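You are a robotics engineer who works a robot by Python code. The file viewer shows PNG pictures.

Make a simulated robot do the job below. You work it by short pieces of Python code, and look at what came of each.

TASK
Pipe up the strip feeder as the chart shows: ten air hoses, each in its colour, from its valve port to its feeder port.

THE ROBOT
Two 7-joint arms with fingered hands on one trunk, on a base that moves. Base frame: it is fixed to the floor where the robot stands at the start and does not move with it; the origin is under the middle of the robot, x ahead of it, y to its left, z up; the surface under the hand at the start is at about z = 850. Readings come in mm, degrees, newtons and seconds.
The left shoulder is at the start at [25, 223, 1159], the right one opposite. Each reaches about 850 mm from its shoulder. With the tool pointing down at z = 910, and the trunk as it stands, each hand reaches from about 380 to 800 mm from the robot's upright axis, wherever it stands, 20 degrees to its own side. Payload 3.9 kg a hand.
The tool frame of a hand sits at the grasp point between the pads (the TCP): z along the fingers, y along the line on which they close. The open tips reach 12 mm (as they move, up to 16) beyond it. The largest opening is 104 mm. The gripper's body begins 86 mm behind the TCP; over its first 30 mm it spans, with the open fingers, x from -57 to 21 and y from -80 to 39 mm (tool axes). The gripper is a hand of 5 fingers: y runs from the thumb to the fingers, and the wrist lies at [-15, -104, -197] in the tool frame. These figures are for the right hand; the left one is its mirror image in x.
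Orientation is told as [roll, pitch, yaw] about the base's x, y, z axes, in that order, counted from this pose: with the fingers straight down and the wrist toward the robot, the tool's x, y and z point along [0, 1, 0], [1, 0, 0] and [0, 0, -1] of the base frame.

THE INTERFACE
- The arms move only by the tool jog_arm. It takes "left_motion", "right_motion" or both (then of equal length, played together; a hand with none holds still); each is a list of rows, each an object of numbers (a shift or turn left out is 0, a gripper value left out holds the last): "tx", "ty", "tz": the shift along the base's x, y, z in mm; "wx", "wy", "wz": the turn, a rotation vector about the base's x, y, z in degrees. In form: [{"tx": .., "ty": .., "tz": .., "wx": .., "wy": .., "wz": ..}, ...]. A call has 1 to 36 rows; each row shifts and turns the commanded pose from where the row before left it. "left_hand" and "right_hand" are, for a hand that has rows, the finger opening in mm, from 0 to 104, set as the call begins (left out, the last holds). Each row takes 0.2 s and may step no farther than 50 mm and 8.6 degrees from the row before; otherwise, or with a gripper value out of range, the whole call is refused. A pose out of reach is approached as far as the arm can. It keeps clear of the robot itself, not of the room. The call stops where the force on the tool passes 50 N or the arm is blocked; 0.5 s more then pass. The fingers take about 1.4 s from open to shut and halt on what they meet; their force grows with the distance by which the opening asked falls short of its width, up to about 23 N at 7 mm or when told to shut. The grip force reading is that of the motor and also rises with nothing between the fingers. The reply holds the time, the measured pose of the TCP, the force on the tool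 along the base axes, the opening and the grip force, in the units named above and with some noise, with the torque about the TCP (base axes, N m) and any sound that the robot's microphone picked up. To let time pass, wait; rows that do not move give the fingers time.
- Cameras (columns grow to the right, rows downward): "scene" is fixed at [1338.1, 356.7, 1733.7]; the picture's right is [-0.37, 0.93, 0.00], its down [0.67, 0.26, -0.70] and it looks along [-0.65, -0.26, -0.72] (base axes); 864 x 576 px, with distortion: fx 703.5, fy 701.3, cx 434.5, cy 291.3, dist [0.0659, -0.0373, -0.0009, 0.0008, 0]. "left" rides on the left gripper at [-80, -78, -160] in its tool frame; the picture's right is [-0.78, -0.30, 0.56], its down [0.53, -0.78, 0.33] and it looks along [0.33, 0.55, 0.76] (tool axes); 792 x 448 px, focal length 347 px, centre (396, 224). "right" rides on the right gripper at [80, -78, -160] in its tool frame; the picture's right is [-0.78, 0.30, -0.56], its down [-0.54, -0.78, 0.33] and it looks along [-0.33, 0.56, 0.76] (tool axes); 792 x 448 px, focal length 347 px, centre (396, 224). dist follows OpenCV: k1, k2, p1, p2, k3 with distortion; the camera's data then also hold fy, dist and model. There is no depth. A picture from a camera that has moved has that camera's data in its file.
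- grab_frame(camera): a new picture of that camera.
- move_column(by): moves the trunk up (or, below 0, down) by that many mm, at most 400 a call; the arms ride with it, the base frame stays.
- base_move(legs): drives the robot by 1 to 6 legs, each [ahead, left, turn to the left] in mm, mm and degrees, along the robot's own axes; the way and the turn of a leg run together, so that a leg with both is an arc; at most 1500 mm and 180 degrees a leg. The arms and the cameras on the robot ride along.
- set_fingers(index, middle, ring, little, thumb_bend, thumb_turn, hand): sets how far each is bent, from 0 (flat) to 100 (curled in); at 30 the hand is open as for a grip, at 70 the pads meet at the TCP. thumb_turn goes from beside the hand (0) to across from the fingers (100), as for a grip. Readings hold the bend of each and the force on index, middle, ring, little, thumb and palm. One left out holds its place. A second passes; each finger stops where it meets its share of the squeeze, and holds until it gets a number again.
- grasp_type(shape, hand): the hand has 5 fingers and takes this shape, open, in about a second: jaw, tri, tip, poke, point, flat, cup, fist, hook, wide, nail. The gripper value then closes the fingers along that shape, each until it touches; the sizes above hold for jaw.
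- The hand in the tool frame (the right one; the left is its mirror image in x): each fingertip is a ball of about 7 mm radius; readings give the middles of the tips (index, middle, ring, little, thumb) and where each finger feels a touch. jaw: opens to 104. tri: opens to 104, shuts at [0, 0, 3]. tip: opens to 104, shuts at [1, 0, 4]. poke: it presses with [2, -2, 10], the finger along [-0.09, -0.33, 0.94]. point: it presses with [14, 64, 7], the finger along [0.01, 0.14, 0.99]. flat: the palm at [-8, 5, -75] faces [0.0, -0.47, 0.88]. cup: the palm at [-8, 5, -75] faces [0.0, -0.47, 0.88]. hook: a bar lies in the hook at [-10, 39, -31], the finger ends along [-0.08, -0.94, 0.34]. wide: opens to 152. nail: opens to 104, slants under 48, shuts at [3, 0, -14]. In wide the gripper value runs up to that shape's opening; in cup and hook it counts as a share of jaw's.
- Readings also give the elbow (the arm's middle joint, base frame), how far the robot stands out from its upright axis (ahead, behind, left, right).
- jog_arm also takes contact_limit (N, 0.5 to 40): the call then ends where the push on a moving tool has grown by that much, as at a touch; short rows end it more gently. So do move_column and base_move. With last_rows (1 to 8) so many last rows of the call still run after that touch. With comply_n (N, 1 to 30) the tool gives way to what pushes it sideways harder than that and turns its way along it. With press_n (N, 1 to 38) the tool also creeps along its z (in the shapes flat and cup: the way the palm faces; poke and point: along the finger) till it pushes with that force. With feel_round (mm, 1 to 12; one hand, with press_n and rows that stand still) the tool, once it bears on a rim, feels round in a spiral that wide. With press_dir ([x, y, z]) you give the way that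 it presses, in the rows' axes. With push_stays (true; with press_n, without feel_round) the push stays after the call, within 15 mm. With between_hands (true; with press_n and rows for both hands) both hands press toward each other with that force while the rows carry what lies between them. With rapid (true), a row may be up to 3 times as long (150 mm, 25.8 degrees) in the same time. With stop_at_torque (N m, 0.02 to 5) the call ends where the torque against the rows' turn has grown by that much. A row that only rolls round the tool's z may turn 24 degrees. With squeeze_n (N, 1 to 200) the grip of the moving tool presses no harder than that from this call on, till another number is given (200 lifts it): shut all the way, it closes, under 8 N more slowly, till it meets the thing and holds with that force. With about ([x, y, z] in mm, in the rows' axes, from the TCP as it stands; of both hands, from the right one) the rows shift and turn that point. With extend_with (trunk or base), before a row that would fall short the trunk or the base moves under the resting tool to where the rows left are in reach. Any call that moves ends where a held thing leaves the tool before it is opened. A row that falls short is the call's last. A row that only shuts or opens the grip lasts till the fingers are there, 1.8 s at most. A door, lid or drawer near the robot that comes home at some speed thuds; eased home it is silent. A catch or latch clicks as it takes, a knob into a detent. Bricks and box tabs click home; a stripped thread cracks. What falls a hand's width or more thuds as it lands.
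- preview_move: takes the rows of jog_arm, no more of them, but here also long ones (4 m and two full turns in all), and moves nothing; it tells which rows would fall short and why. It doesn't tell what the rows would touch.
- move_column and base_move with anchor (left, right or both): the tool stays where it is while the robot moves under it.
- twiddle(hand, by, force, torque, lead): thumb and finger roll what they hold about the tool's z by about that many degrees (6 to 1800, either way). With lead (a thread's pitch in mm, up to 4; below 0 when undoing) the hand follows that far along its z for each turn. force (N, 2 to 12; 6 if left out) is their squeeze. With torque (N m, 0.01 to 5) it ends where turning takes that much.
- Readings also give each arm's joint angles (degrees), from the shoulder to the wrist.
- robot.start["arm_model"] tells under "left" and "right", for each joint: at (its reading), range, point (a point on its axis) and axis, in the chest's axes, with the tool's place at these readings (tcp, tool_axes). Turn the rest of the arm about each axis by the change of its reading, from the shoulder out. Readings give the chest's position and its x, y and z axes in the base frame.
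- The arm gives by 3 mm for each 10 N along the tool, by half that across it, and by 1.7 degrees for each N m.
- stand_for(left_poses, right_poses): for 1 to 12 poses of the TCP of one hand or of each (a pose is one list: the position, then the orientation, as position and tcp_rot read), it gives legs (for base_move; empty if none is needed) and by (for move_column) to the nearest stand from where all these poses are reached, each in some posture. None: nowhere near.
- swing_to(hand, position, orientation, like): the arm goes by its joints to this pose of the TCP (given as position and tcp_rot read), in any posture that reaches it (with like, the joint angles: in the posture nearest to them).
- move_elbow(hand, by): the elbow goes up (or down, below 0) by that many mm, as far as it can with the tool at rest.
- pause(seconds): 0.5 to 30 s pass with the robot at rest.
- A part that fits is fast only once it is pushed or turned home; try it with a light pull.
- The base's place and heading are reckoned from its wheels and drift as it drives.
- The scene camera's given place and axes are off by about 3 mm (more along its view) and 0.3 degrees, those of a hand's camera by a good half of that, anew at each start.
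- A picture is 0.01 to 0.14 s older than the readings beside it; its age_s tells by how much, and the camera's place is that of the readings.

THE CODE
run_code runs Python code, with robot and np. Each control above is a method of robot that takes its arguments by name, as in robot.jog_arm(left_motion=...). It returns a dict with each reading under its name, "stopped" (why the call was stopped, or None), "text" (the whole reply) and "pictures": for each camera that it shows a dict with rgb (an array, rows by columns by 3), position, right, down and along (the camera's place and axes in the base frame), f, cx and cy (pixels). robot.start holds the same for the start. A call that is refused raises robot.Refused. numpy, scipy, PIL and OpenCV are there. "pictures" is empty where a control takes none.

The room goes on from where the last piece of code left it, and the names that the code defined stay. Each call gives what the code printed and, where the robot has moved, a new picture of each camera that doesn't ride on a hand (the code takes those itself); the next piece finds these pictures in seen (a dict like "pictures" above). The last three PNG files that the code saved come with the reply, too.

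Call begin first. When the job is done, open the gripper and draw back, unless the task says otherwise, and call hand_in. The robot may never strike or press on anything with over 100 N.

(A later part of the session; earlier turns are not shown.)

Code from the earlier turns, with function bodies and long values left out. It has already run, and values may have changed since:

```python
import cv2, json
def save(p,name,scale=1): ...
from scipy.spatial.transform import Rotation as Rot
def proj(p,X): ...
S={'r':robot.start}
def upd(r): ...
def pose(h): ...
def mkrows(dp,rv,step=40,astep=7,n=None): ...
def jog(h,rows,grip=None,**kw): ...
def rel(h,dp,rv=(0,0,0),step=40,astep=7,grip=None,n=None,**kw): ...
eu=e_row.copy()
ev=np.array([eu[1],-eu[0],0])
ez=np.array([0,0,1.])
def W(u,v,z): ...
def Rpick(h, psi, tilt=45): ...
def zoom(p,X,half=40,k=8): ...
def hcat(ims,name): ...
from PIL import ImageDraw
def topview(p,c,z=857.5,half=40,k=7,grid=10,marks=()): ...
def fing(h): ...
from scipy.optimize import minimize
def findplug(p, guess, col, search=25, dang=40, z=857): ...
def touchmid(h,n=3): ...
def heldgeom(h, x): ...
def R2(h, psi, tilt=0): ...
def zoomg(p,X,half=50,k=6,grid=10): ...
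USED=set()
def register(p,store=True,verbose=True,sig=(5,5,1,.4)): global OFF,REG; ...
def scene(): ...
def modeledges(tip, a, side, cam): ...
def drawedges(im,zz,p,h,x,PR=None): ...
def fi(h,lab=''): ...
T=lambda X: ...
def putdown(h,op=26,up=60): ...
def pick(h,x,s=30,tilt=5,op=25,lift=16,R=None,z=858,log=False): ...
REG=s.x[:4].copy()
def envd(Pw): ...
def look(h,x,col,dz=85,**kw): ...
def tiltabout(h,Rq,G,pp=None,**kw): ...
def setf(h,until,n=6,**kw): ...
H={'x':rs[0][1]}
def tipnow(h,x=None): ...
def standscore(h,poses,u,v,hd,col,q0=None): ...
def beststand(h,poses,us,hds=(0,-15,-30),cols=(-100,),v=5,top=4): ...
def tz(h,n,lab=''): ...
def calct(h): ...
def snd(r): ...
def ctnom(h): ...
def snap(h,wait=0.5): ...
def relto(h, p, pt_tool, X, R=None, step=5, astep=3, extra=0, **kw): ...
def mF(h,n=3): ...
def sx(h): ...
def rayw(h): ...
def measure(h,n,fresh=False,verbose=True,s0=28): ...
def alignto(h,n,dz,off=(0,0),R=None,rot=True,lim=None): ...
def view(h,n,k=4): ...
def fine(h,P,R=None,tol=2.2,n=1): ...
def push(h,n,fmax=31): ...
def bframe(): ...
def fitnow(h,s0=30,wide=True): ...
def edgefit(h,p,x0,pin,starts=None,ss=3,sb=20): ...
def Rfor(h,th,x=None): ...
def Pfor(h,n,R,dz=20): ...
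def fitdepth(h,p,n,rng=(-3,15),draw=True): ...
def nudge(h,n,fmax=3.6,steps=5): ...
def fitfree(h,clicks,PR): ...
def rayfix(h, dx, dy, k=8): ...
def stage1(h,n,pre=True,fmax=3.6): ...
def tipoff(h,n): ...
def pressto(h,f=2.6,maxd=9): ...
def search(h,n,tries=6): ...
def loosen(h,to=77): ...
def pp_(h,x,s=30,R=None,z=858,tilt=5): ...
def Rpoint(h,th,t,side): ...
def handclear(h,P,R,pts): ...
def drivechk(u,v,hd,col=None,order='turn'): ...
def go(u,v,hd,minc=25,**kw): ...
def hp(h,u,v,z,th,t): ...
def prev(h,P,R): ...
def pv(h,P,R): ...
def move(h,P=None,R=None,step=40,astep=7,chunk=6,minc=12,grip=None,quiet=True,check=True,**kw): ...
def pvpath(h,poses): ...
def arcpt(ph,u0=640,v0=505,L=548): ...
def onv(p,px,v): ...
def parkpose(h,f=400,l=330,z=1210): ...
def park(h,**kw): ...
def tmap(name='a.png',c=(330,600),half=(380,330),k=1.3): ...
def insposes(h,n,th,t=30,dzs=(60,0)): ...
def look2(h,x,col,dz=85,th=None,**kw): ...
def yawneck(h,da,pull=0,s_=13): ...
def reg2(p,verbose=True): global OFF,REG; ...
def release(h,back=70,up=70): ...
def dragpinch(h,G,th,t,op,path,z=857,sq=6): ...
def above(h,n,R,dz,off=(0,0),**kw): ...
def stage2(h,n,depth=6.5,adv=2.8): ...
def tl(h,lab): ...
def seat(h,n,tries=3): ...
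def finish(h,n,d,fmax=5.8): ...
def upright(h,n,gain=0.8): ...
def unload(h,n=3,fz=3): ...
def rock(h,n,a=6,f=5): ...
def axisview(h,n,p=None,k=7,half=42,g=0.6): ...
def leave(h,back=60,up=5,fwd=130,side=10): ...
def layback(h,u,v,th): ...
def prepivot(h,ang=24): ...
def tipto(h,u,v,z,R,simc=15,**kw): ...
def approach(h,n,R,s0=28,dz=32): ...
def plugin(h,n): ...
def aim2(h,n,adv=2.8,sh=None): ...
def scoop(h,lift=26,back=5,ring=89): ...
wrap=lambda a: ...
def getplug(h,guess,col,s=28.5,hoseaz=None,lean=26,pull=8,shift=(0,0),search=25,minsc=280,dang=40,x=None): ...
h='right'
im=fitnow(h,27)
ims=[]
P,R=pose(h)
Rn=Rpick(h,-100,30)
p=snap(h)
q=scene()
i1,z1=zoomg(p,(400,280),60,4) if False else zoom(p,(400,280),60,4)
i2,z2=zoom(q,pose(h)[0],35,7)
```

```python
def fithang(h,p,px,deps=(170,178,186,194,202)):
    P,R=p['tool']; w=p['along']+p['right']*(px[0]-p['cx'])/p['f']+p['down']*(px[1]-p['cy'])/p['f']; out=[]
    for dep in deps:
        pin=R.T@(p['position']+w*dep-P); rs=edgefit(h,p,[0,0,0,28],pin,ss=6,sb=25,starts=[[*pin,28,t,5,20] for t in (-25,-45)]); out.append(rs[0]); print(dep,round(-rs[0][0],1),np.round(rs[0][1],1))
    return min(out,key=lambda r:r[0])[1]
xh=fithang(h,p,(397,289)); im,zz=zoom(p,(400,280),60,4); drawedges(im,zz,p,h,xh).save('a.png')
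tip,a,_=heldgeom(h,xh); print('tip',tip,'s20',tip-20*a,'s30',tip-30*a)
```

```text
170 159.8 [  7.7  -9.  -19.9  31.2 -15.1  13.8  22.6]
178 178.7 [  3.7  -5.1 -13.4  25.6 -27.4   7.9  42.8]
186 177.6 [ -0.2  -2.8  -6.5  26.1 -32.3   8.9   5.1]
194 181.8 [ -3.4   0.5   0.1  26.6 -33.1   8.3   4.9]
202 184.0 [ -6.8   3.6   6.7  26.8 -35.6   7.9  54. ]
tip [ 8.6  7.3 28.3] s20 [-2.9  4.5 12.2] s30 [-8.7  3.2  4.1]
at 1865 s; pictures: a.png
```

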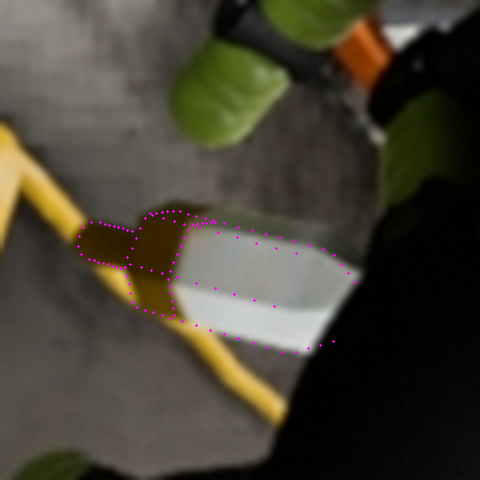

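```python
def curl(h,s,target=-47,rings=(81,83,85,86,87,88,89),lit=82):
    ims=[]; x=None
    for rg in rings:
        setf(h,lambda f:S['r'][h+'_bend'][2]>=rg-1.5,n=3,ring=rg,little=min(lit,rg+1)); ff=S['r'][h+'_finger forces']
        if ff[4]<1.5: print('lost'); return False
        pin=touchmid(h,2)[0]; p=snap(h,0)
        rs=edgefit(h,p,[0,0,0,s],pin,sb=25,starts=[[*pin,s,t,b,ro] for t,b,ro in ((-70,4,0),(-55,4,20),(-40,4,40),(-45,15,20))]); x=rs[0][1]; H['x']=x; H['pin']=pin; H['p']=p
        print(' ring',rg,S['r'][h+'_bend'][2:4],'ff',ff[0],ff[4],'x',np.round(x,0).tolist(),round(-rs[0][0]))
        if x[4]>target: break
        if abs(ff[0]-ff[4])>3: print('tension'); break
    return True
def scoop(h,s=28.5,lift=26,back=5,sq=10):
    jog(h,[{}]*2,grip=0,squeeze_n=20); P,R=pose(h); y=R[:,1].copy(); y[2]=0; y/=np.linalg.norm(y); Rv=np.array([np.cross(y,-ez),y,-ez]).T
    move(h,P+[0,0,lift]+Rv[:,0]*sx(h)*back,Rv,step=10)
    setf(h,lambda f:f[2][1]>14,ring=50,little=50)
    setf(h,lambda f:f[2][2]>-5,n=3,ring=63,little=63)
    setf(h,lambda f:f[2][1]<-4,n=3,ring=77,little=77)
    jog(h,[{}]*4,squeeze_n=sq)
    return curl(h,s)
def getplug(h,guess,col,s=28.5,hoseaz=None,lean=26,pull=8,shift=(0,0),search=25,minsc=280,dang=40,x=None):
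    if S['r'][h+'_shape']!='nail': upd(robot.grasp_type(shape='nail',hand=h))
    jog(h,[{}]*2,grip=25,squeeze_n=200); ims=[]
    if x is None:
        x,sc,im=look2(h,guess,col,search=search,dang=dang); print('plug',x,round(sc)); ims=[im]
        if sc<minsc: im.save('a.png'); save(S['lastp'],'b.png'); return False
    H['xp']=x
    if not pick(h,x,s=s,lift=11): save(snap(h),'b.png'); return False
    if np.any(shift): rel(h,W(shift[0],shift[1],0),step=8)
    yaw=(0 if hoseaz is None else wrap(hoseaz-(x[2]+180)))+sx(h)*lean; yawneck(h,yaw,pull)
    ok=scoop(h,s); im,zz=zoom(H['p'],(415,275) if h=='left' else (376,275),60,3); ims.append(drawedges(im,zz,H['p'],h,H['x'])); hcat(ims,'a.png'); return ok and S['r'][h+'_finger forces'][4]>3
R=Rpick(h,-90,0); move(h,W(590,470,895),R,step=10,astep=5,check=False); rel(h,W(20,0,-12),step=5)
setf(h,lambda f:f[2][1]>20,ring=50,little=50,index=50); rel(h,W(0,0,60),step=10)
upd(robot.grasp_type(shape='nail',hand=h)); jog(h,[{}]*3,grip=25,squeeze_n=200)
move(h,*hp(h,600,450,960,-90,0)); p=snap(h); save(p,'b.png')
x,sc,im=findplug(p,(650,470,90),'white',search=40,dang=70); print(x,sc); hcat([im,topview(p,(610,470),854,80,2.5,grid=20)],'a.png')
```

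```text
[658.7 497.3  74.4] 586.0473110215615
at 1879 s; pictures: scene, b.png, a.png
```

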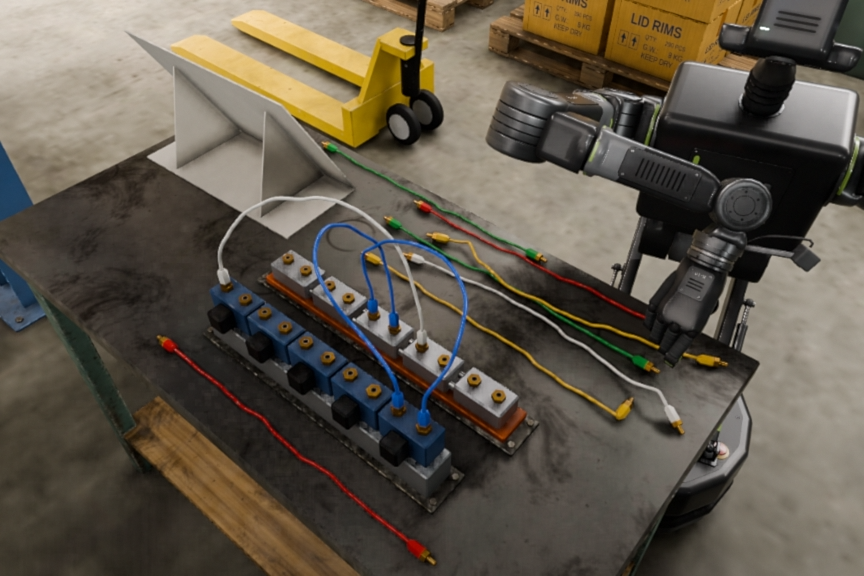

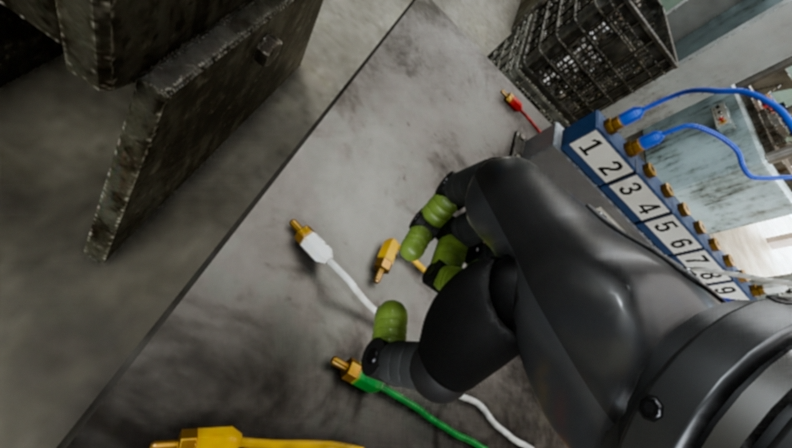

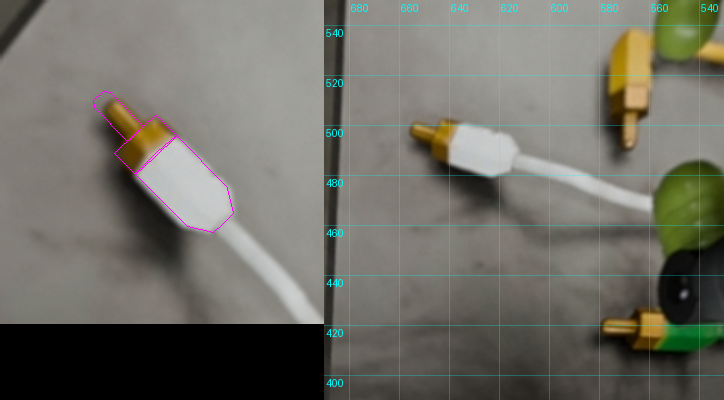

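```python
def restgeo(x):
    ps,pt=np.radians(x[2]),np.radians(max(x[3],0)); a=(np.cos(ps)*ev+np.sin(ps)*eu)*np.cos(pt)-ez*np.sin(pt)
    z=850+REG[2]*0+max(3*np.cos(pt),7*np.cos(pt)-13.5*np.sin(pt)); s=np.cross(a,ez); s/=np.linalg.norm(s); return W(x[0],x[1],z),a,Rot.from_rotvec(a*np.radians(x[4])).apply(s)
def fitrest(ps,x0):
    Gs=[]
    for p in ps:
        lab=cv2.cvtColor((p['rgb']/255.).astype(np.float32)**0.7,cv2.COLOR_RGB2LAB); g=[]
        for sig in (1.8,0.9):
            b=cv2.GaussianBlur(lab,(0,0),sig); g.append(np.dstack([cv2.Sobel(b,cv2.CV_32F,1,0)/8*sig,cv2.Sobel(b,cv2.CV_32F,0,1)/8*sig]))
        Gs.append(g)
    def cost(x,k):
        tot=0
        for p,G in zip(ps,Gs):
            Gm=G[k]; X,T,w=modeledges(*restgeo(x),p['position']); U=proj(p,X); D=proj(p,X+T)-U; D/=np.linalg.norm(D,axis=1)[:,None]+1e-9
            u=np.clip(U[:,0],0,Gm.shape[1]-2); v=np.clip(U[:,1],0,Gm.shape[0]-2); i=u.astype(int); j=v.astype(int); fu=(u-i)[:,None]; fv=(v-j)[:,None]
            g=Gm[j,i]*(1-fu)*(1-fv)+Gm[j,i+1]*fu*(1-fv)+Gm[j+1,i]*(1-fu)*fv+Gm[j+1,i+1]*fu*fv
            gn=np.linalg.norm(-g[:,:3]*D[:,1:]+g[:,3:6]*D[:,:1],axis=1); gt=np.linalg.norm(g[:,:3]*D[:,:1]+g[:,3:6]*D[:,1:],axis=1)
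            tot+=-(w*np.sqrt(np.minimum(gn,9))*(gn/(gn+gt+0.3))).sum()/w.sum()*100
        return tot/len(ps)+max(0,-x[3])
    res=[]
    for pt in (0,12,24,36):
        for dp in (-12,0,12):
            x=np.r_[x0[0],x0[1],x0[2]+dp,pt,15]
            for k,sc in ((0,1),(1,.5)):
                x[4]=min(range(0,60,15),key=lambda r:cost(np.r_[x[:4],r],k))
                o=minimize(cost,x,args=(k,),method='Nelder-Mead',options=dict(initial_simplex=x+np.r_[np.zeros((1,5)),np.diag([2,2,5,6,12])*sc],maxfev=170,xatol=.05,fatol=.05)); x=o.x
            res.append((o.fun,x))
    res.sort(key=lambda r:r[0]); print([(round(-f),np.round(x_).tolist()) for f,x_ in res[:3]]); x=res[0][1]; ims=[]
    for p in ps:
        tip,a,s=restgeo(x); im,zz=zoom(p,tip-23*a,45,3); d=ImageDraw.Draw(im)
        for u in (proj(p,modeledges(tip,a,s,p['position'])[0])-np.array(zz[:2])+.5)*zz[2]: d.point([u[0],u[1]],fill=(255,0,255))
        ims.append(im)
    return x,ims
pa=p; move(h,*hp(h,625,520,940,-120,0)); pb=snap(h)
xr,ims=fitrest([pa,pb],x); hcat(ims,'a.png')
```

```text
[(201, [656.0, 500.0, 63.0, 17.0, 47.0]), (201, [656.0, 500.0, 63.0, 17.0, 47.0]), (201, [656.0, 500.0, 63.0, 17.0, 47.0])]
at 1881 s; pictures: scene, a.png
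```

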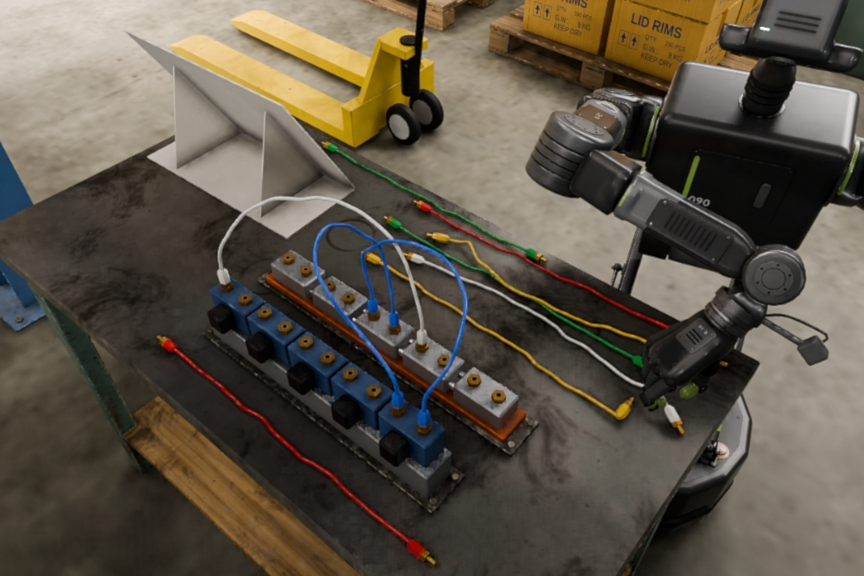

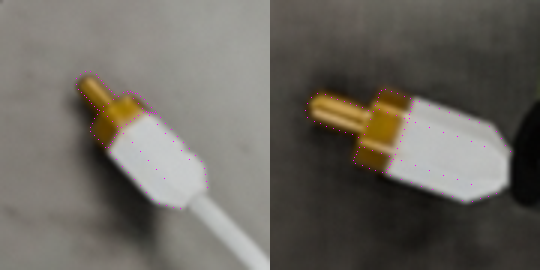

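```python
def pickair(h,xr,s=29,tilt=0):
    tip,a,_=restgeo(xr); G=tip-a*s; R=R2(h,xr[2],tilt); pp=np.array([-3.0*sx(h),-1.0,-12.8])
    jog(h,[{}]*2,grip=25,squeeze_n=200); move(h,G+[0,0,30]-R@pp,R); fine(h,G+[0,0,14]-R@pp,R)
    p=snap(h); relto(h,p,pp,G,R,step=4,extra=1)
    jog(h,[{}]*7,grip=0,squeeze_n=5); r=rel(h,(0,0,8),step=4); jog(h,[{}]*4,grip=0,squeeze_n=14); fing(h)
    return S['r'][h+'_finger forces'][4]>3
ok=pickair(h,xr)
if ok:
    im0=fitnow(h,29); yawneck(h,-12,5); ok=scoop(h,29)
    im,zz=zoom(H['p'],(376,275),60,3); hcat([im0,drawedges(im,zz,H['p'],h,H['x'])],'a.png')
```

```text
idx [  4.5  10.  -14.1] mid [ -8.8  -1.8 -58.2] thumb [  2.4 -14.5 -15.7] touch [[3.1, 6.1, -13.4], None, None, None, [2.9, -8.8, -13.9]] ff [11.0, 0.0, 0.1, 0.0, 11.3, 0.0] w 8.5 F [0.8, 0.1, -0.3] pos [627.6 486.8 856. ]
pin [  3.3  -1.3 -13.9] [(192, [3.0, -2.0, -13.0, 30.0, -63.0, 3.0, 46.0]), (192, [3.0, -2.0, -13.0, 30.0, -63.0, 3.0, 107.0]), (192, [3.0, -2.0, -13.0, 30.0, -63.0, 3.0, 107.0])]
 ring 81 [80.0, 80.0] ff 9.6 10.9 x [5.0, -2.0, -13.0, 30.0, -60.0, 10.0, 50.0] 204
 ring 83 [81.0, 81.0] ff 9.7 11.1 x [5.0, -2.0, -13.0, 30.0, -58.0, 10.0, 48.0] 205
 ring 85 [82.0, 82.0] ff 9.7 11.4 x [5.0, -2.0, -13.0, 29.0, -56.0, 10.0, 47.0] 203
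 ring 86 [82.0, 82.0] ff 9.6 11.5 x [5.0, -2.0, -13.0, 29.0, -57.0, 10.0, 47.0] 207
 ring 87 [82.0, 82.0] ff 10.2 11.4 x [5.0, -3.0, -12.0, 29.0, -55.0, 11.0, 45.0] 205
 ring 88 [82.0, 82.0] ff 10.0 11.4 x [5.0, -3.0, -12.0, 29.0, -55.0, 11.0, 45.0] 207
 ring 89 [82.0, 82.0] ff 10.1 11.4 x [5.0, -2.0, -12.0, 28.0, -55.0, 11.0, 45.0] 206
at 1922 s; pictures: scene, a.png
```

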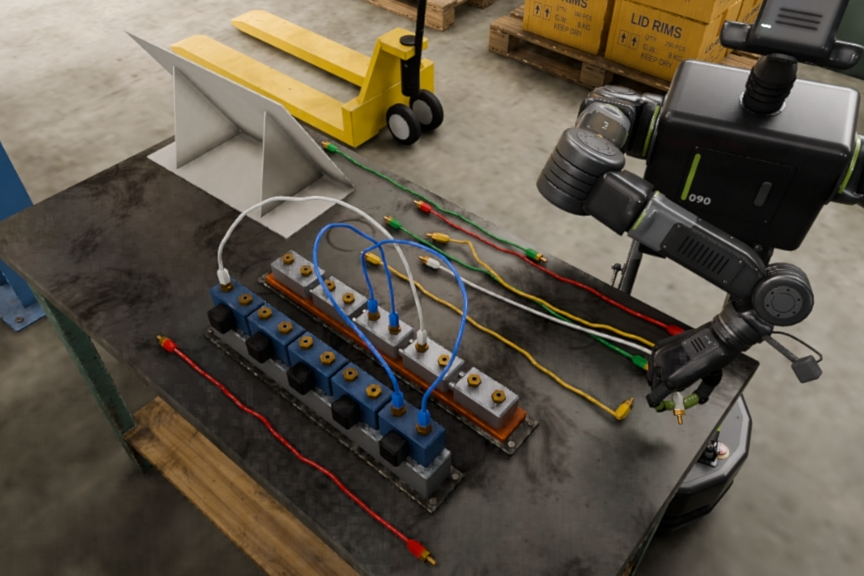

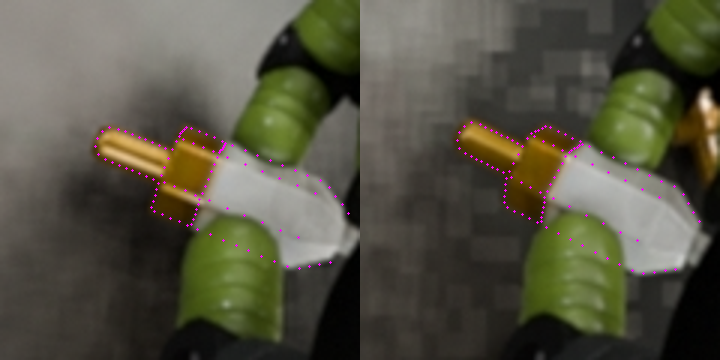

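```python
def curl(h,s,target=-48,rings=(81,83,85,86.5,88,89.5)):
    for rg in rings:
        setf(h,lambda f:S['r'][h+'_bend'][2]>=rg-1.2,n=2,ring=rg,little=rg); ff=S['r'][h+'_finger forces']
        if ff[4]<1.5 or not S['r'].get(h+'_touch'): print('lost'); return False
        pin=touchmid(h,2)[0]; p=snap(h,0)
        rs=edgefit(h,p,[0,0,0,s],pin,sb=25,starts=[[*pin,s,t,b,ro] for t,b,ro in ((-75,2,0),(-58,4,20),(-42,4,40),(-45,15,20))]); x=rs[0][1]; H['x']=x; H['pin']=pin; H['p']=p
        print(' ring',rg,S['r'][h+'_bend'][2:4],'ff',ff[0],ff[4],'x',np.round(x,0).tolist(),round(-rs[0][0]))
        if x[4]>target: break
        if abs(ff[0]-ff[4])>3.5: print('tension'); break
    return True
curl(h,29,rings=(84,85.5,87,88.5)); im,zz=zoom(H['p'],(376,275),60,3); drawedges(im,zz,H['p'],h,H['x']).save('a.png')
```

```text
ring 84 [82.0, 83.0] ff 9.7 10.4 x [5.0, -3.0, -12.0, 28.0, -55.0, 10.0, 42.0] 206
 ring 85.5 [83.0, 84.0] ff 10.8 11.5 x [6.0, -3.0, -12.0, 28.0, -54.0, 10.0, 42.0] 205
 ring 87 [85.0, 86.0] ff 7.3 8.8 x [6.0, -3.0, -11.0, 25.0, -45.0, 10.0, 39.0] 193
at 1929 s; pictures: scene, a.png
```

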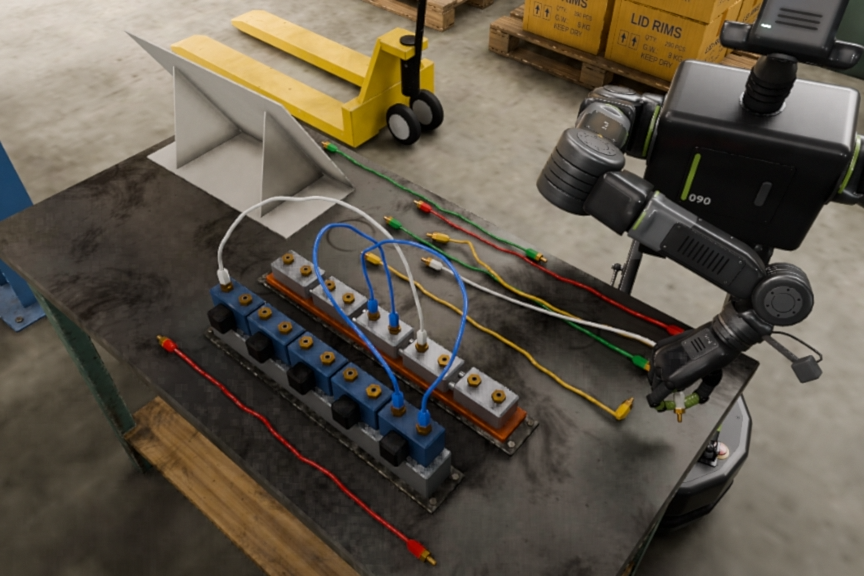

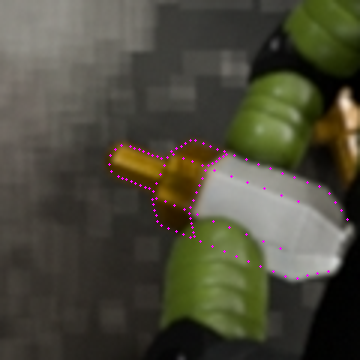

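```python
jog(h,[{}]*2,squeeze_n=13)
R=Rfor(h,-72)
tipto(h,560,490,980,Rpick(h,-95,15),step=20,astep=5); tipto(h,430,530,1020,R,step=20,astep=4); above(h,'C',R,45,(10,-70),step=15,check=False); sc=approach(h,'C',R,25)
if sc>150: ok=plugin(h,'C'); print(ok,USED)
```

```text
reg [-26.5 -11.3  -1.8  -2.6] ['A', 'B', 'C'] med res 0.08
pin [  5.8  -2.8 -11.4] held [  5.5  -2.7 -11.3  25.  -42.9   7.8  39.5] score 182 tip-port [ 5.9  4.8 34.6] lean [-2.3 -1.7]
 [75.0, 100.0, 86.0, 87.0, 50.0, 100.0] idx [  4.1   9.3 -13.3] mid [ -8.8  -1.8 -58.2] th [  5.1 -14.7 -13.9] ff [7.1, 0.0, 0.0, 0.1, 8.1, 0.0] [[6.8, 4.8, -9.9], None, None, None, [5.4, -10.2, -13.0]] None
reg [-25.2 -14.2  -1.   -2.8] ['A', 'B', 'C'] med res 0.21
pin [  5.8  -2.8 -11.4] held [  5.5  -3.  -11.2  25.3 -41.8   8.8  42.9] score 173 tip-port [-1.4  1.1 13.5] lean [-1.   1.2]
reg [-25.6 -13.7  -1.9  -2.9] ['A', 'B'] med res 0.15
pin [  5.8  -2.8 -11.4] held [  5.8  -2.9 -11.3  25.  -42.4   8.5  40.5] score 169 tip-port [ 0.9 -0.4  4.5] lean [ 0.3 -0.5]
STOPPED: stopped in row 8 (right hand): the force on the tool changed by as much as was asked; the commanded pose now lies on the row's line, as far along as the tool got
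C depth 3.0 lean 0.4 score 138
  nudge [ 0.2 -0.8  3. ] 7.3 8.5
  nudge [-0.2 -0.5  5.1] 7.5 9.1
C depth 2.2 lean 1.5 score 131
  nudge [-0.6 -0.5  7.4] 7.8 10.0
C depth 2.1 lean 1.4 score 131
too shallow
False {'1', '10', 'E', 'D', 'F', '2'}
at 1958 s; pictures: scene, b.png, a.png
```

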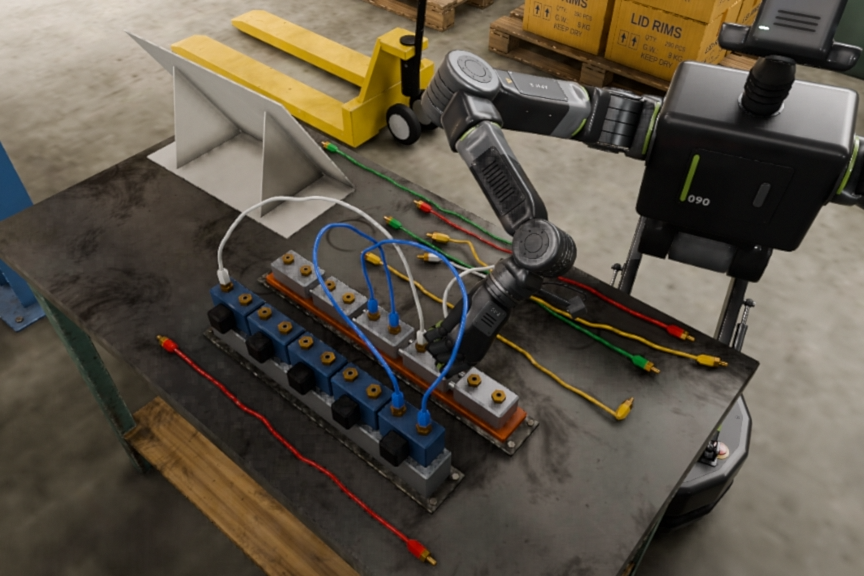

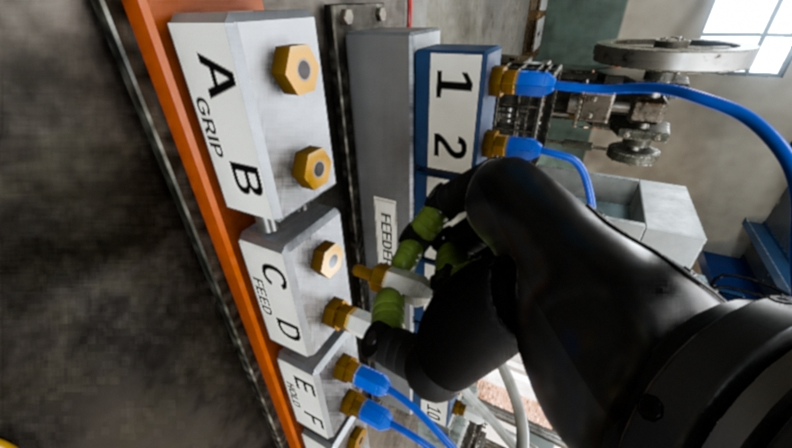

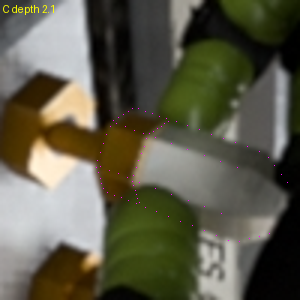

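```python
def search(h,n,pat=((1.6,0),(3.0,0),(-1.6,0),(0,1),(0,-1),(-3,0)),f=4.2):
    for k,(a,b) in enumerate(pat):
        measure(h,n,verbose=False); e,wh=tipoff(h,n); l=np.cross(ez,wh); d=-(e@l)*l+wh*(a-(pat[k-1][0] if k else 0))+l*b
        jog(h,mkrows((0,0,5),(0,0,0),n=1)+[{}]+mkrows(d,(0,0,0),n=1)+[{}]*2+mkrows((0,0,-2),(0,0,0),n=1))
        dn,F=pressto(h,f,maxd=11); p=snap(h); register(p,verbose=False); dep,im=fitdepth(h,p,n,rng=(-2,9)); print(' try',k,'e',round(e@wh,1),round(e@l,1),'down',dn,F)
        if dep>3.5: break
    return dep,im
unload(h,2,3); d,im=search(h,'C'); im.save('b.png')
if d>3.5: ok=finish(h,'C',d); print(ok,USED)
```

```text
unloaded [-1.  -0.2  4. ]
C depth 2.8 lean -3.9 score 135
 try 0 e -5.4 -3.3 down 4.5 [-0.7 -0.7  5.8]
C depth 5.2 lean -2.8 score 133
 try 1 e -4.5 1.9 down 6.0 [ 1.3 -0.9  4.8]
  nudge [-0.1 -0.3  3.8] 7.7 9.9
  nudge [-1.1 -0.1  6.3] 7.6 10.7
C depth 6.6 lean -2.1 score 130
loosened [75.0, 100.0, 79.0, 81.0, 50.0, 100.0] [-25.3, -8.8, -19.0] [7.6, 0.0, 0.0, 0.0, 10.5, 0.0]
C depth 6.6 lean 3.6 score 173
pinch error [-0.2 -1.1 -0.5]
closed 21.7 [12.3, 0.0, 0.0, 0.0, 14.3, 0.1]
['heard: snap']
push 7/1 11/1 14/1 12/1 dz -7.0 True
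C depth 14.6 lean 0.4 score 168
True {'C', '1', '10', 'E', 'D', 'F', '2'}
at 1997 s; pictures: scene, b.png, a.png
```

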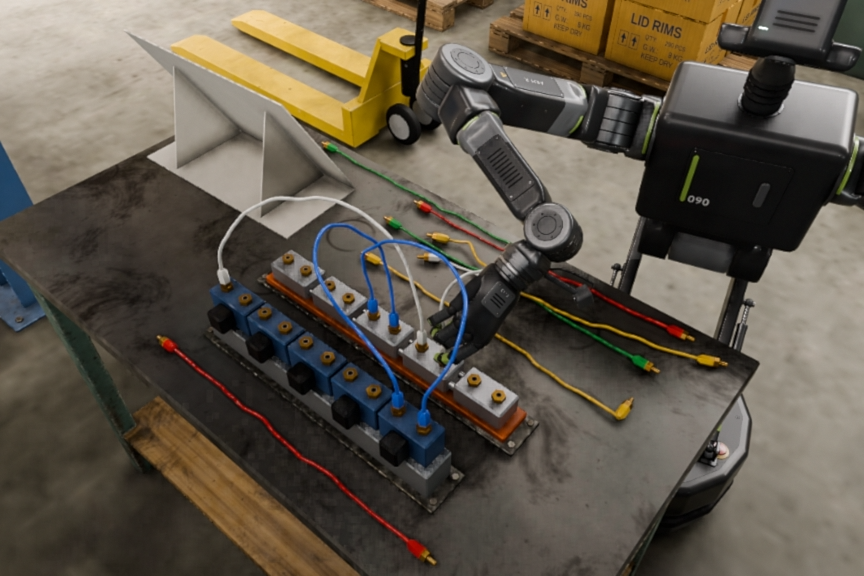

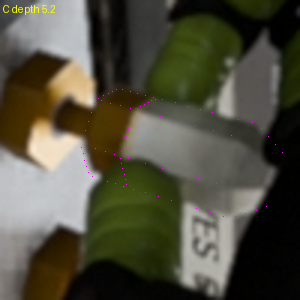

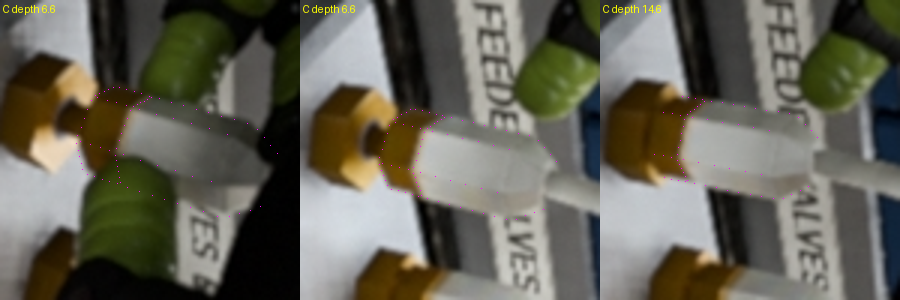

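```python
def plugin(h,n,bias=0):
    d=stage1(h,n,pre=False)
    if 2.2<d<3.6:
        d,im=nudge(h,n,fmax=5.2,steps=2)
    if d<3.6:
        unload(h,2,3); d,im=search(h,n); im.save('b.png')
        if d<3.5: print('missed'); return False
    return finish(h,n,d)
leave(h); P,R=pose(h); move(h,P+W(0,-30,80),Rpick(h,-70,15)); park(h); q=tmap(c=(300,500),half=(380,220),k=1.4)
x,sc,im=findplug(q,(110,445,-70),'white',search=40); print(x,sc)
```

```text
[118.  439.9 -53.6] 135.1668561393434
at 2016 s; pictures: scene, a.png
```

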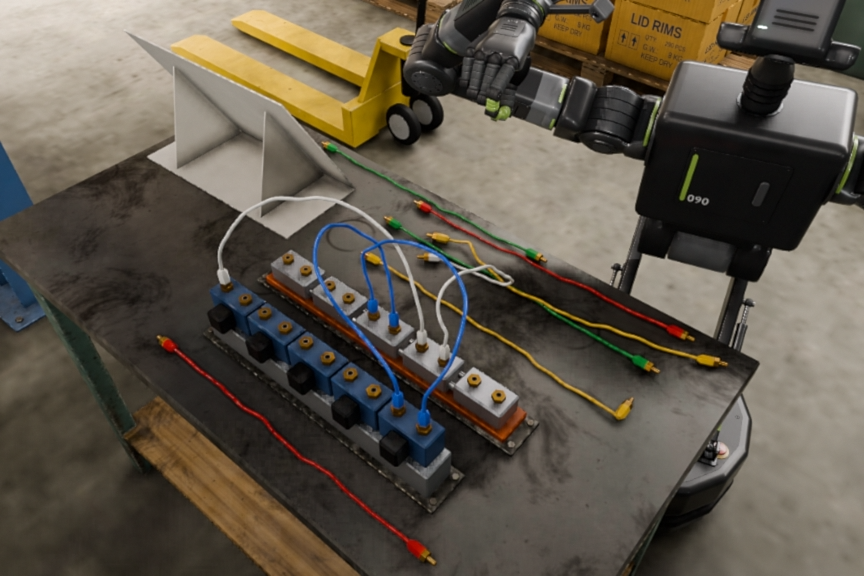

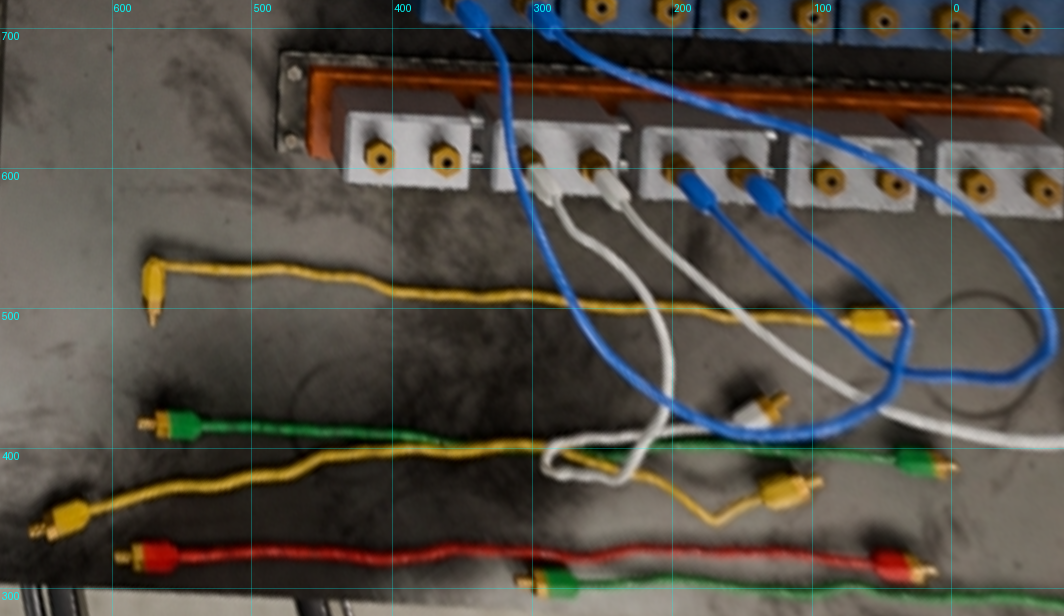

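```python
h='left'
poses=[hp(h,140,425,950,120,0),hp(h,140,425,858,125,5),hp(h,130,440,890,140,0)]+insposes(h,'9',52,45)
b=beststand(h,poses,(0,80,160),hds=(0,-15,-30),v=8,top=3)
go(b[1],8,b[2])
move(h,*hp(h,150,420,1100,100,0)); p=snap(h); reg2(p)
move(h,*hp(h,165,420,950,115,0)); pa=snap(h); save(pa,'b.png')
x,sc,im=findplug(pa,(122,445,-55),'white',search=30); print(x,sc); xr,ims=fitrest([pa],x); hcat([im]+ims+[topview(pa,(140,430),854,60,2.5,grid=20)],'a.png')
```

```text
(np.float64(13.3), 0, 0, -100, array([105.,   3., -80.,  51.,  42., -68.,  -1.]))
(np.float64(10.2), 80, -15, -100, array([106.,  16., -84.,  62.,  41., -77.,   9.]))
(np.float64(8.7), 160, -15, -100, array([106.,  -0., -82.,  42.,  38., -74.,   6.]))
drive clearance (79, 'left', 'tcp', 'press') (74, 'right', 'tcp', 'chart')
base u,v [497.3   0.7] head -18.1
base u,v [-9.7  9.3] head -18.5
reg [-30.3  -1.5  -0.   -2.7] ['7', '8', 'G', 'H', 'J', 'K'] med res 0.02
[111.1 449.  -61.1] 545.9005552572272
[(215, [112.0, 450.0, -55.0, 9.0, -8.0]), (215, [112.0, 450.0, -55.0, 9.0, -8.0]), (215, [112.0, 450.0, -55.0, 9.0, -8.0])]
at 2025 s; pictures: scene, b.png, a.png
```

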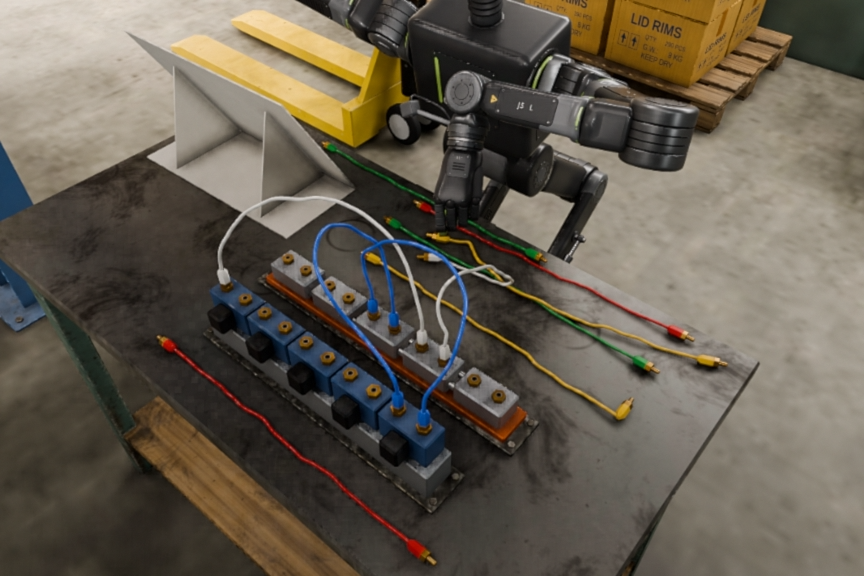

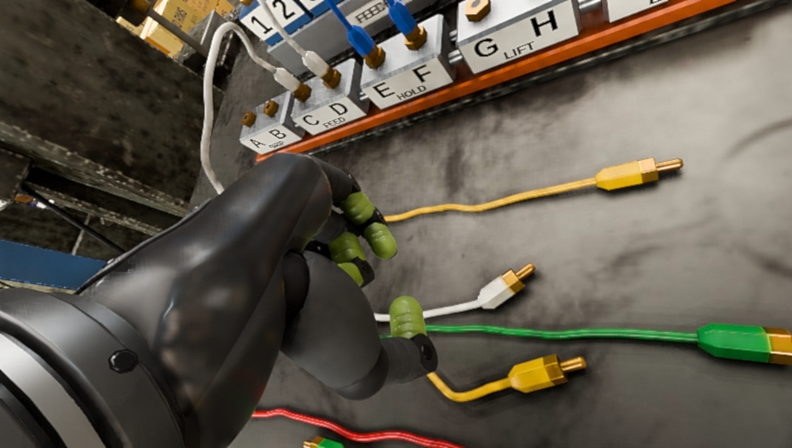

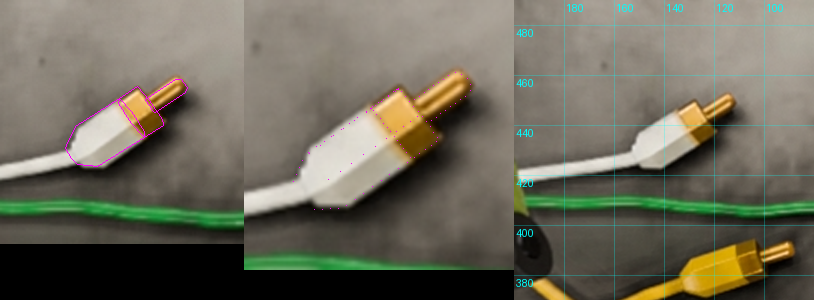

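```python
def pickair(h,xr,s=29,tilt=0,op=24):
    tip,a,_=restgeo(xr); G=tip-a*s; R=R2(h,xr[2],tilt); pp=np.array([-3.0*sx(h),-1.0,-12.8])
    jog(h,[{}]*3,grip=op,squeeze_n=200); move(h,G+[0,0,30]-R@pp,R); fine(h,G+[0,0,14]-R@pp,R)
    p=snap(h); P,Rc=p['tool']; rv=Rot.from_matrix(R@Rc.T).as_rotvec(degrees=True); dp=G-R@pp-P
    jog(h,mkrows(dp*[1,1,0],rv,n=1)+mkrows(dp*[0,0,1],(0,0,0),2.5)+[{}],contact_limit=2.5)
    jog(h,[{}]*7,grip=0,squeeze_n=5); r=rel(h,(0,0,8),step=4); jog(h,[{}]*4,grip=0,squeeze_n=14); fing(h)
    return S['r'][h+'_finger forces'][4]>3
def showheld(h,k=3):
    im,zz=zoom(H['p'],(415,275) if h=='left' else (376,275),60,k); return drawedges(im,zz,H['p'],h,H['x'])
xr[2]=-57
ok=pickair(h,xr,tilt=-8,op=22)
if ok:
    im0=fitnow(h,29); rel(h,W(-10,15,0),step=6); ok=scoop(h,29); hcat([im0,showheld(h)],'a.png')
```

```text
idx [ -2.4   9.8 -12.9] mid [  8.8  -1.5 -57.7] thumb [ -2.7 -13.6 -15. ] touch [[-1.2, 5.4, -8.8], None, None, None, [-2.6, -9.0, -9.9]] ff [12.5, 0.0, 0.0, 0.0, 13.1, 0.0] w 6.4 F [0.3, -0.2, 1.0] pos [138.  433.7 853.5]
pin [-1.9 -2.  -9.4] [(206, [-2.0, -0.0, -10.0, 29.0, -79.0, 2.0, 58.0]), (206, [-2.0, -0.0, -10.0, 29.0, -79.0, 2.0, 58.0]), (206, [-2.0, -0.0, -10.0, 29.0, -79.0, 1.0, 58.0])]
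 ring 81 [80.0, 81.0] ff 10.0 10.8 x [-2.0, 0.0, -10.0, 29.0, -78.0, 4.0, 56.0] 199
 ring 83 [82.0, 83.0] ff 9.9 10.8 x [-2.0, 0.0, -9.0, 28.0, -79.0, 4.0, 56.0] 198
 ring 85 [84.0, 85.0] ff 9.9 10.8 x [-2.0, 0.0, -10.0, 29.0, -79.0, 3.0, 56.0] 200
 ring 86.5 [85.0, 86.0] ff 9.9 10.9 x [-2.0, 1.0, -9.0, 28.0, -79.0, 3.0, 56.0] 200
 ring 88 [87.0, 88.0] ff 9.9 10.9 x [-3.0, 0.0, -10.0, 28.0, -78.0, 3.0, 56.0] 200
 ring 89.5 [88.0, 89.0] ff 9.9 11.0 x [-3.0, 0.0, -10.0, 27.0, -78.0, 3.0, 56.0] 200
at 2058 s; pictures: scene, a.png
```

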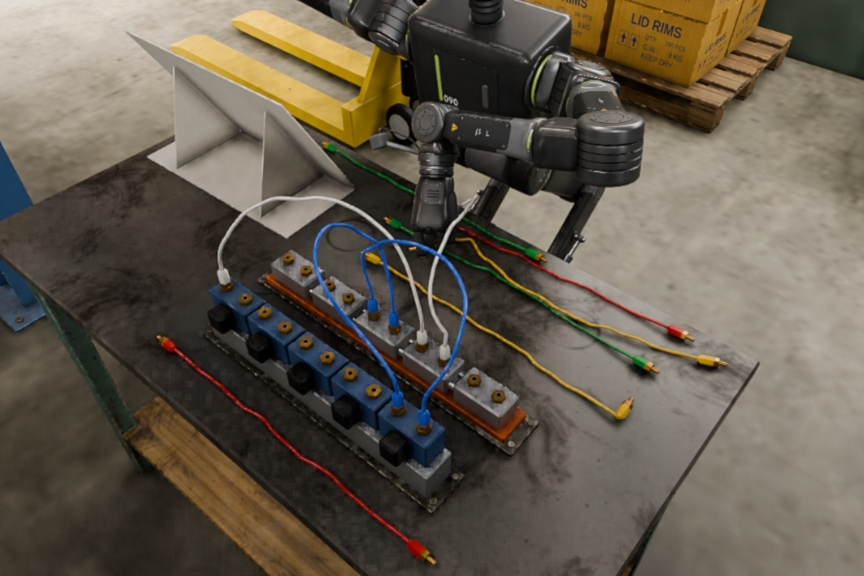

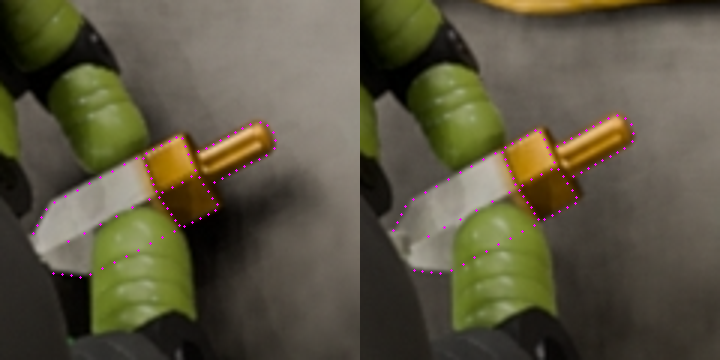

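```python
tipto(h,100,470,960,Rpick(h,75,15),step=12,astep=5,check=False)
q=scene(); q['rgb']=(255*(np.mean([scene()['rgb'].astype(float) for i in range(3)],0)/255)**0.6).astype(np.uint8); zoom(q,pose(h)[0]+[0,0,25],50,7)[0].save('a.png'); fi(h)
```

```text
[74.0, 100.0, 88.0, 89.0, 50.0, 100.0] idx [ -3.1  10.  -13.1] mid [  8.8  -1.5 -57.7] th [ -3.2 -13.1 -15.1] ff [9.7, 0.1, 0.1, 0.1, 11.1, 0.0] [[-3.2, 4.2, -8.1], None, None, None, [-3.7, -7.3, -9.4]] None
at 2061 s; pictures: scene, a.png
```

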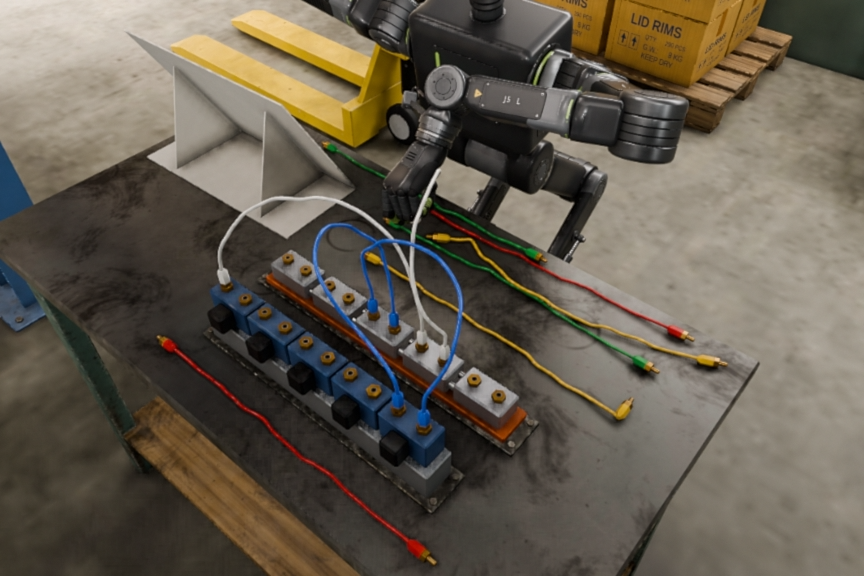

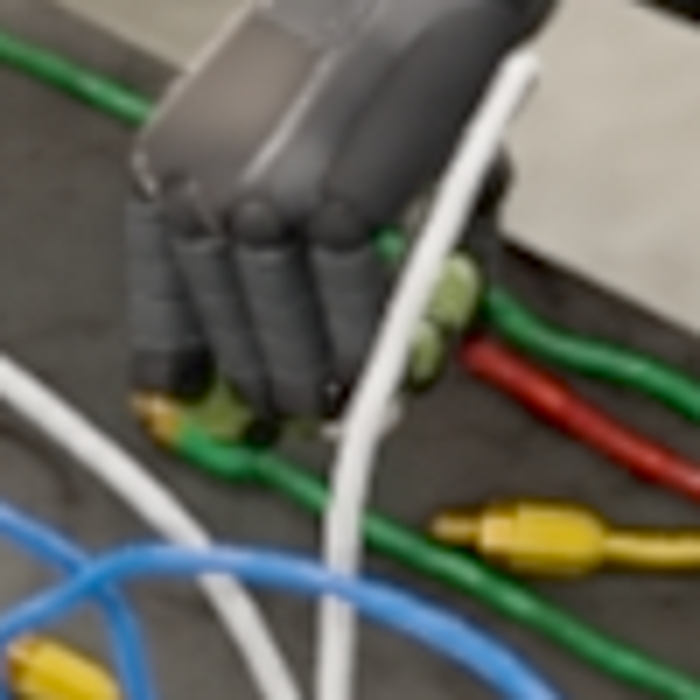

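```python
def sv(h,half=45,k=4):
    q=scene(); q['rgb']=(255*(q['rgb']/255.)**0.6).astype(np.uint8); return zoom(q,pose(h)[0]+[0,0,20],half,k)[0]
ims2=[]
tipto(h,60,470,1000,Rpick(h,60,10),step=12,astep=5,check=False); ims2.append(sv(h))
jog(h,[{}]*2,squeeze_n=14)
setf(h,lambda f:f[2][1]>14,ring=50,little=50); ims2.append(sv(h))
setf(h,lambda f:f[2][2]>-5,n=3,ring=60,little=60); ims2.append(sv(h)); fi(h)
hcat(ims2,'a.png')
```

```text
[73.0, 100.0, 60.0, 66.0, 100.0, 100.0] idx [ -3.7  11.6 -12. ] mid [  8.8  -1.5 -57.7] th [ -2.  -10.1 -15.7] ff [12.3, 0.0, 0.0, 0.1, 13.3, 0.1] [[-2.8, 7.1, -8.1], None, None, None, [-0.5, -4.8, -9.1]] None
at 2068 s; pictures: scene, a.png
```

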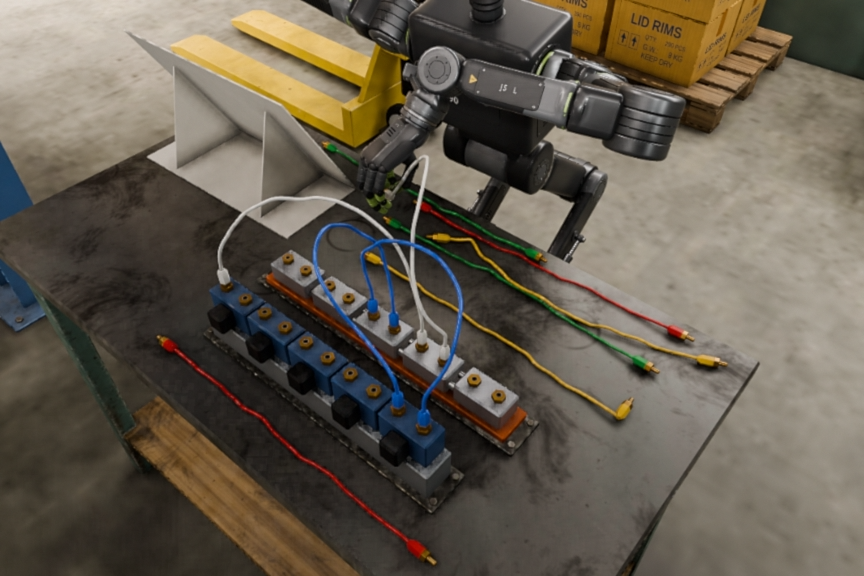

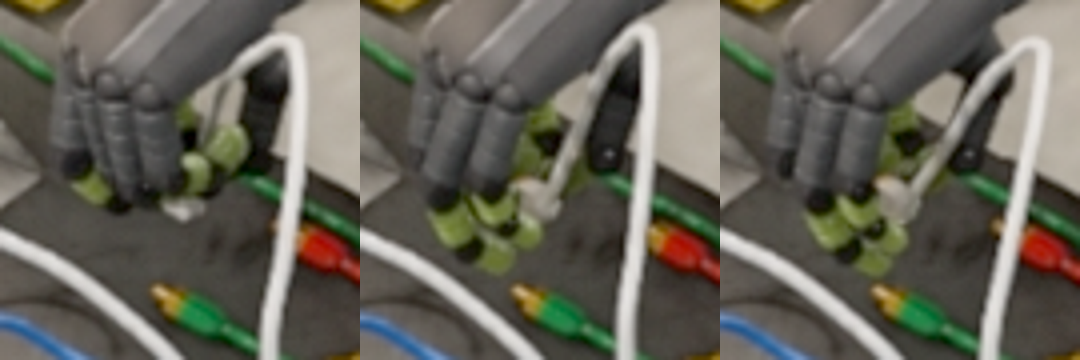

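```python
ims2=[]
tipto(h,70,470,1010,Rpick(h,110,0),step=12,astep=5,check=False); tipto(h,60,480,1040,Rpick(h,150,-5),step=12,astep=5); ims2.append(sv(h))
setf(h,lambda f:f[2][1]<-4,n=3,ring=77,little=77); ims2.append(sv(h))
jog(h,[{}]*4,squeeze_n=9); ok=curl(h,28,rings=(82,85,88,91)); ims2+=[sv(h),showheld(h)]; hcat(ims2,'a.png')
```

```text
ring 82 [81.0, 81.0] ff 8.9 9.8 x [-2.0, 0.0, -10.0, 29.0, -76.0, 5.0, 55.0] 197
 ring 85 [84.0, 85.0] ff 8.9 9.7 x [-2.0, 0.0, -10.0, 29.0, -75.0, 6.0, 54.0] 196
 ring 88 [87.0, 88.0] ff 9.0 9.7 x [-2.0, 1.0, -9.0, 29.0, -79.0, 2.0, 56.0] 201
 ring 91 [90.0, 91.0] ff 8.9 9.8 x [-2.0, 0.0, -10.0, 29.0, -79.0, 3.0, 56.0] 200
at 2088 s; pictures: scene, a.png
```

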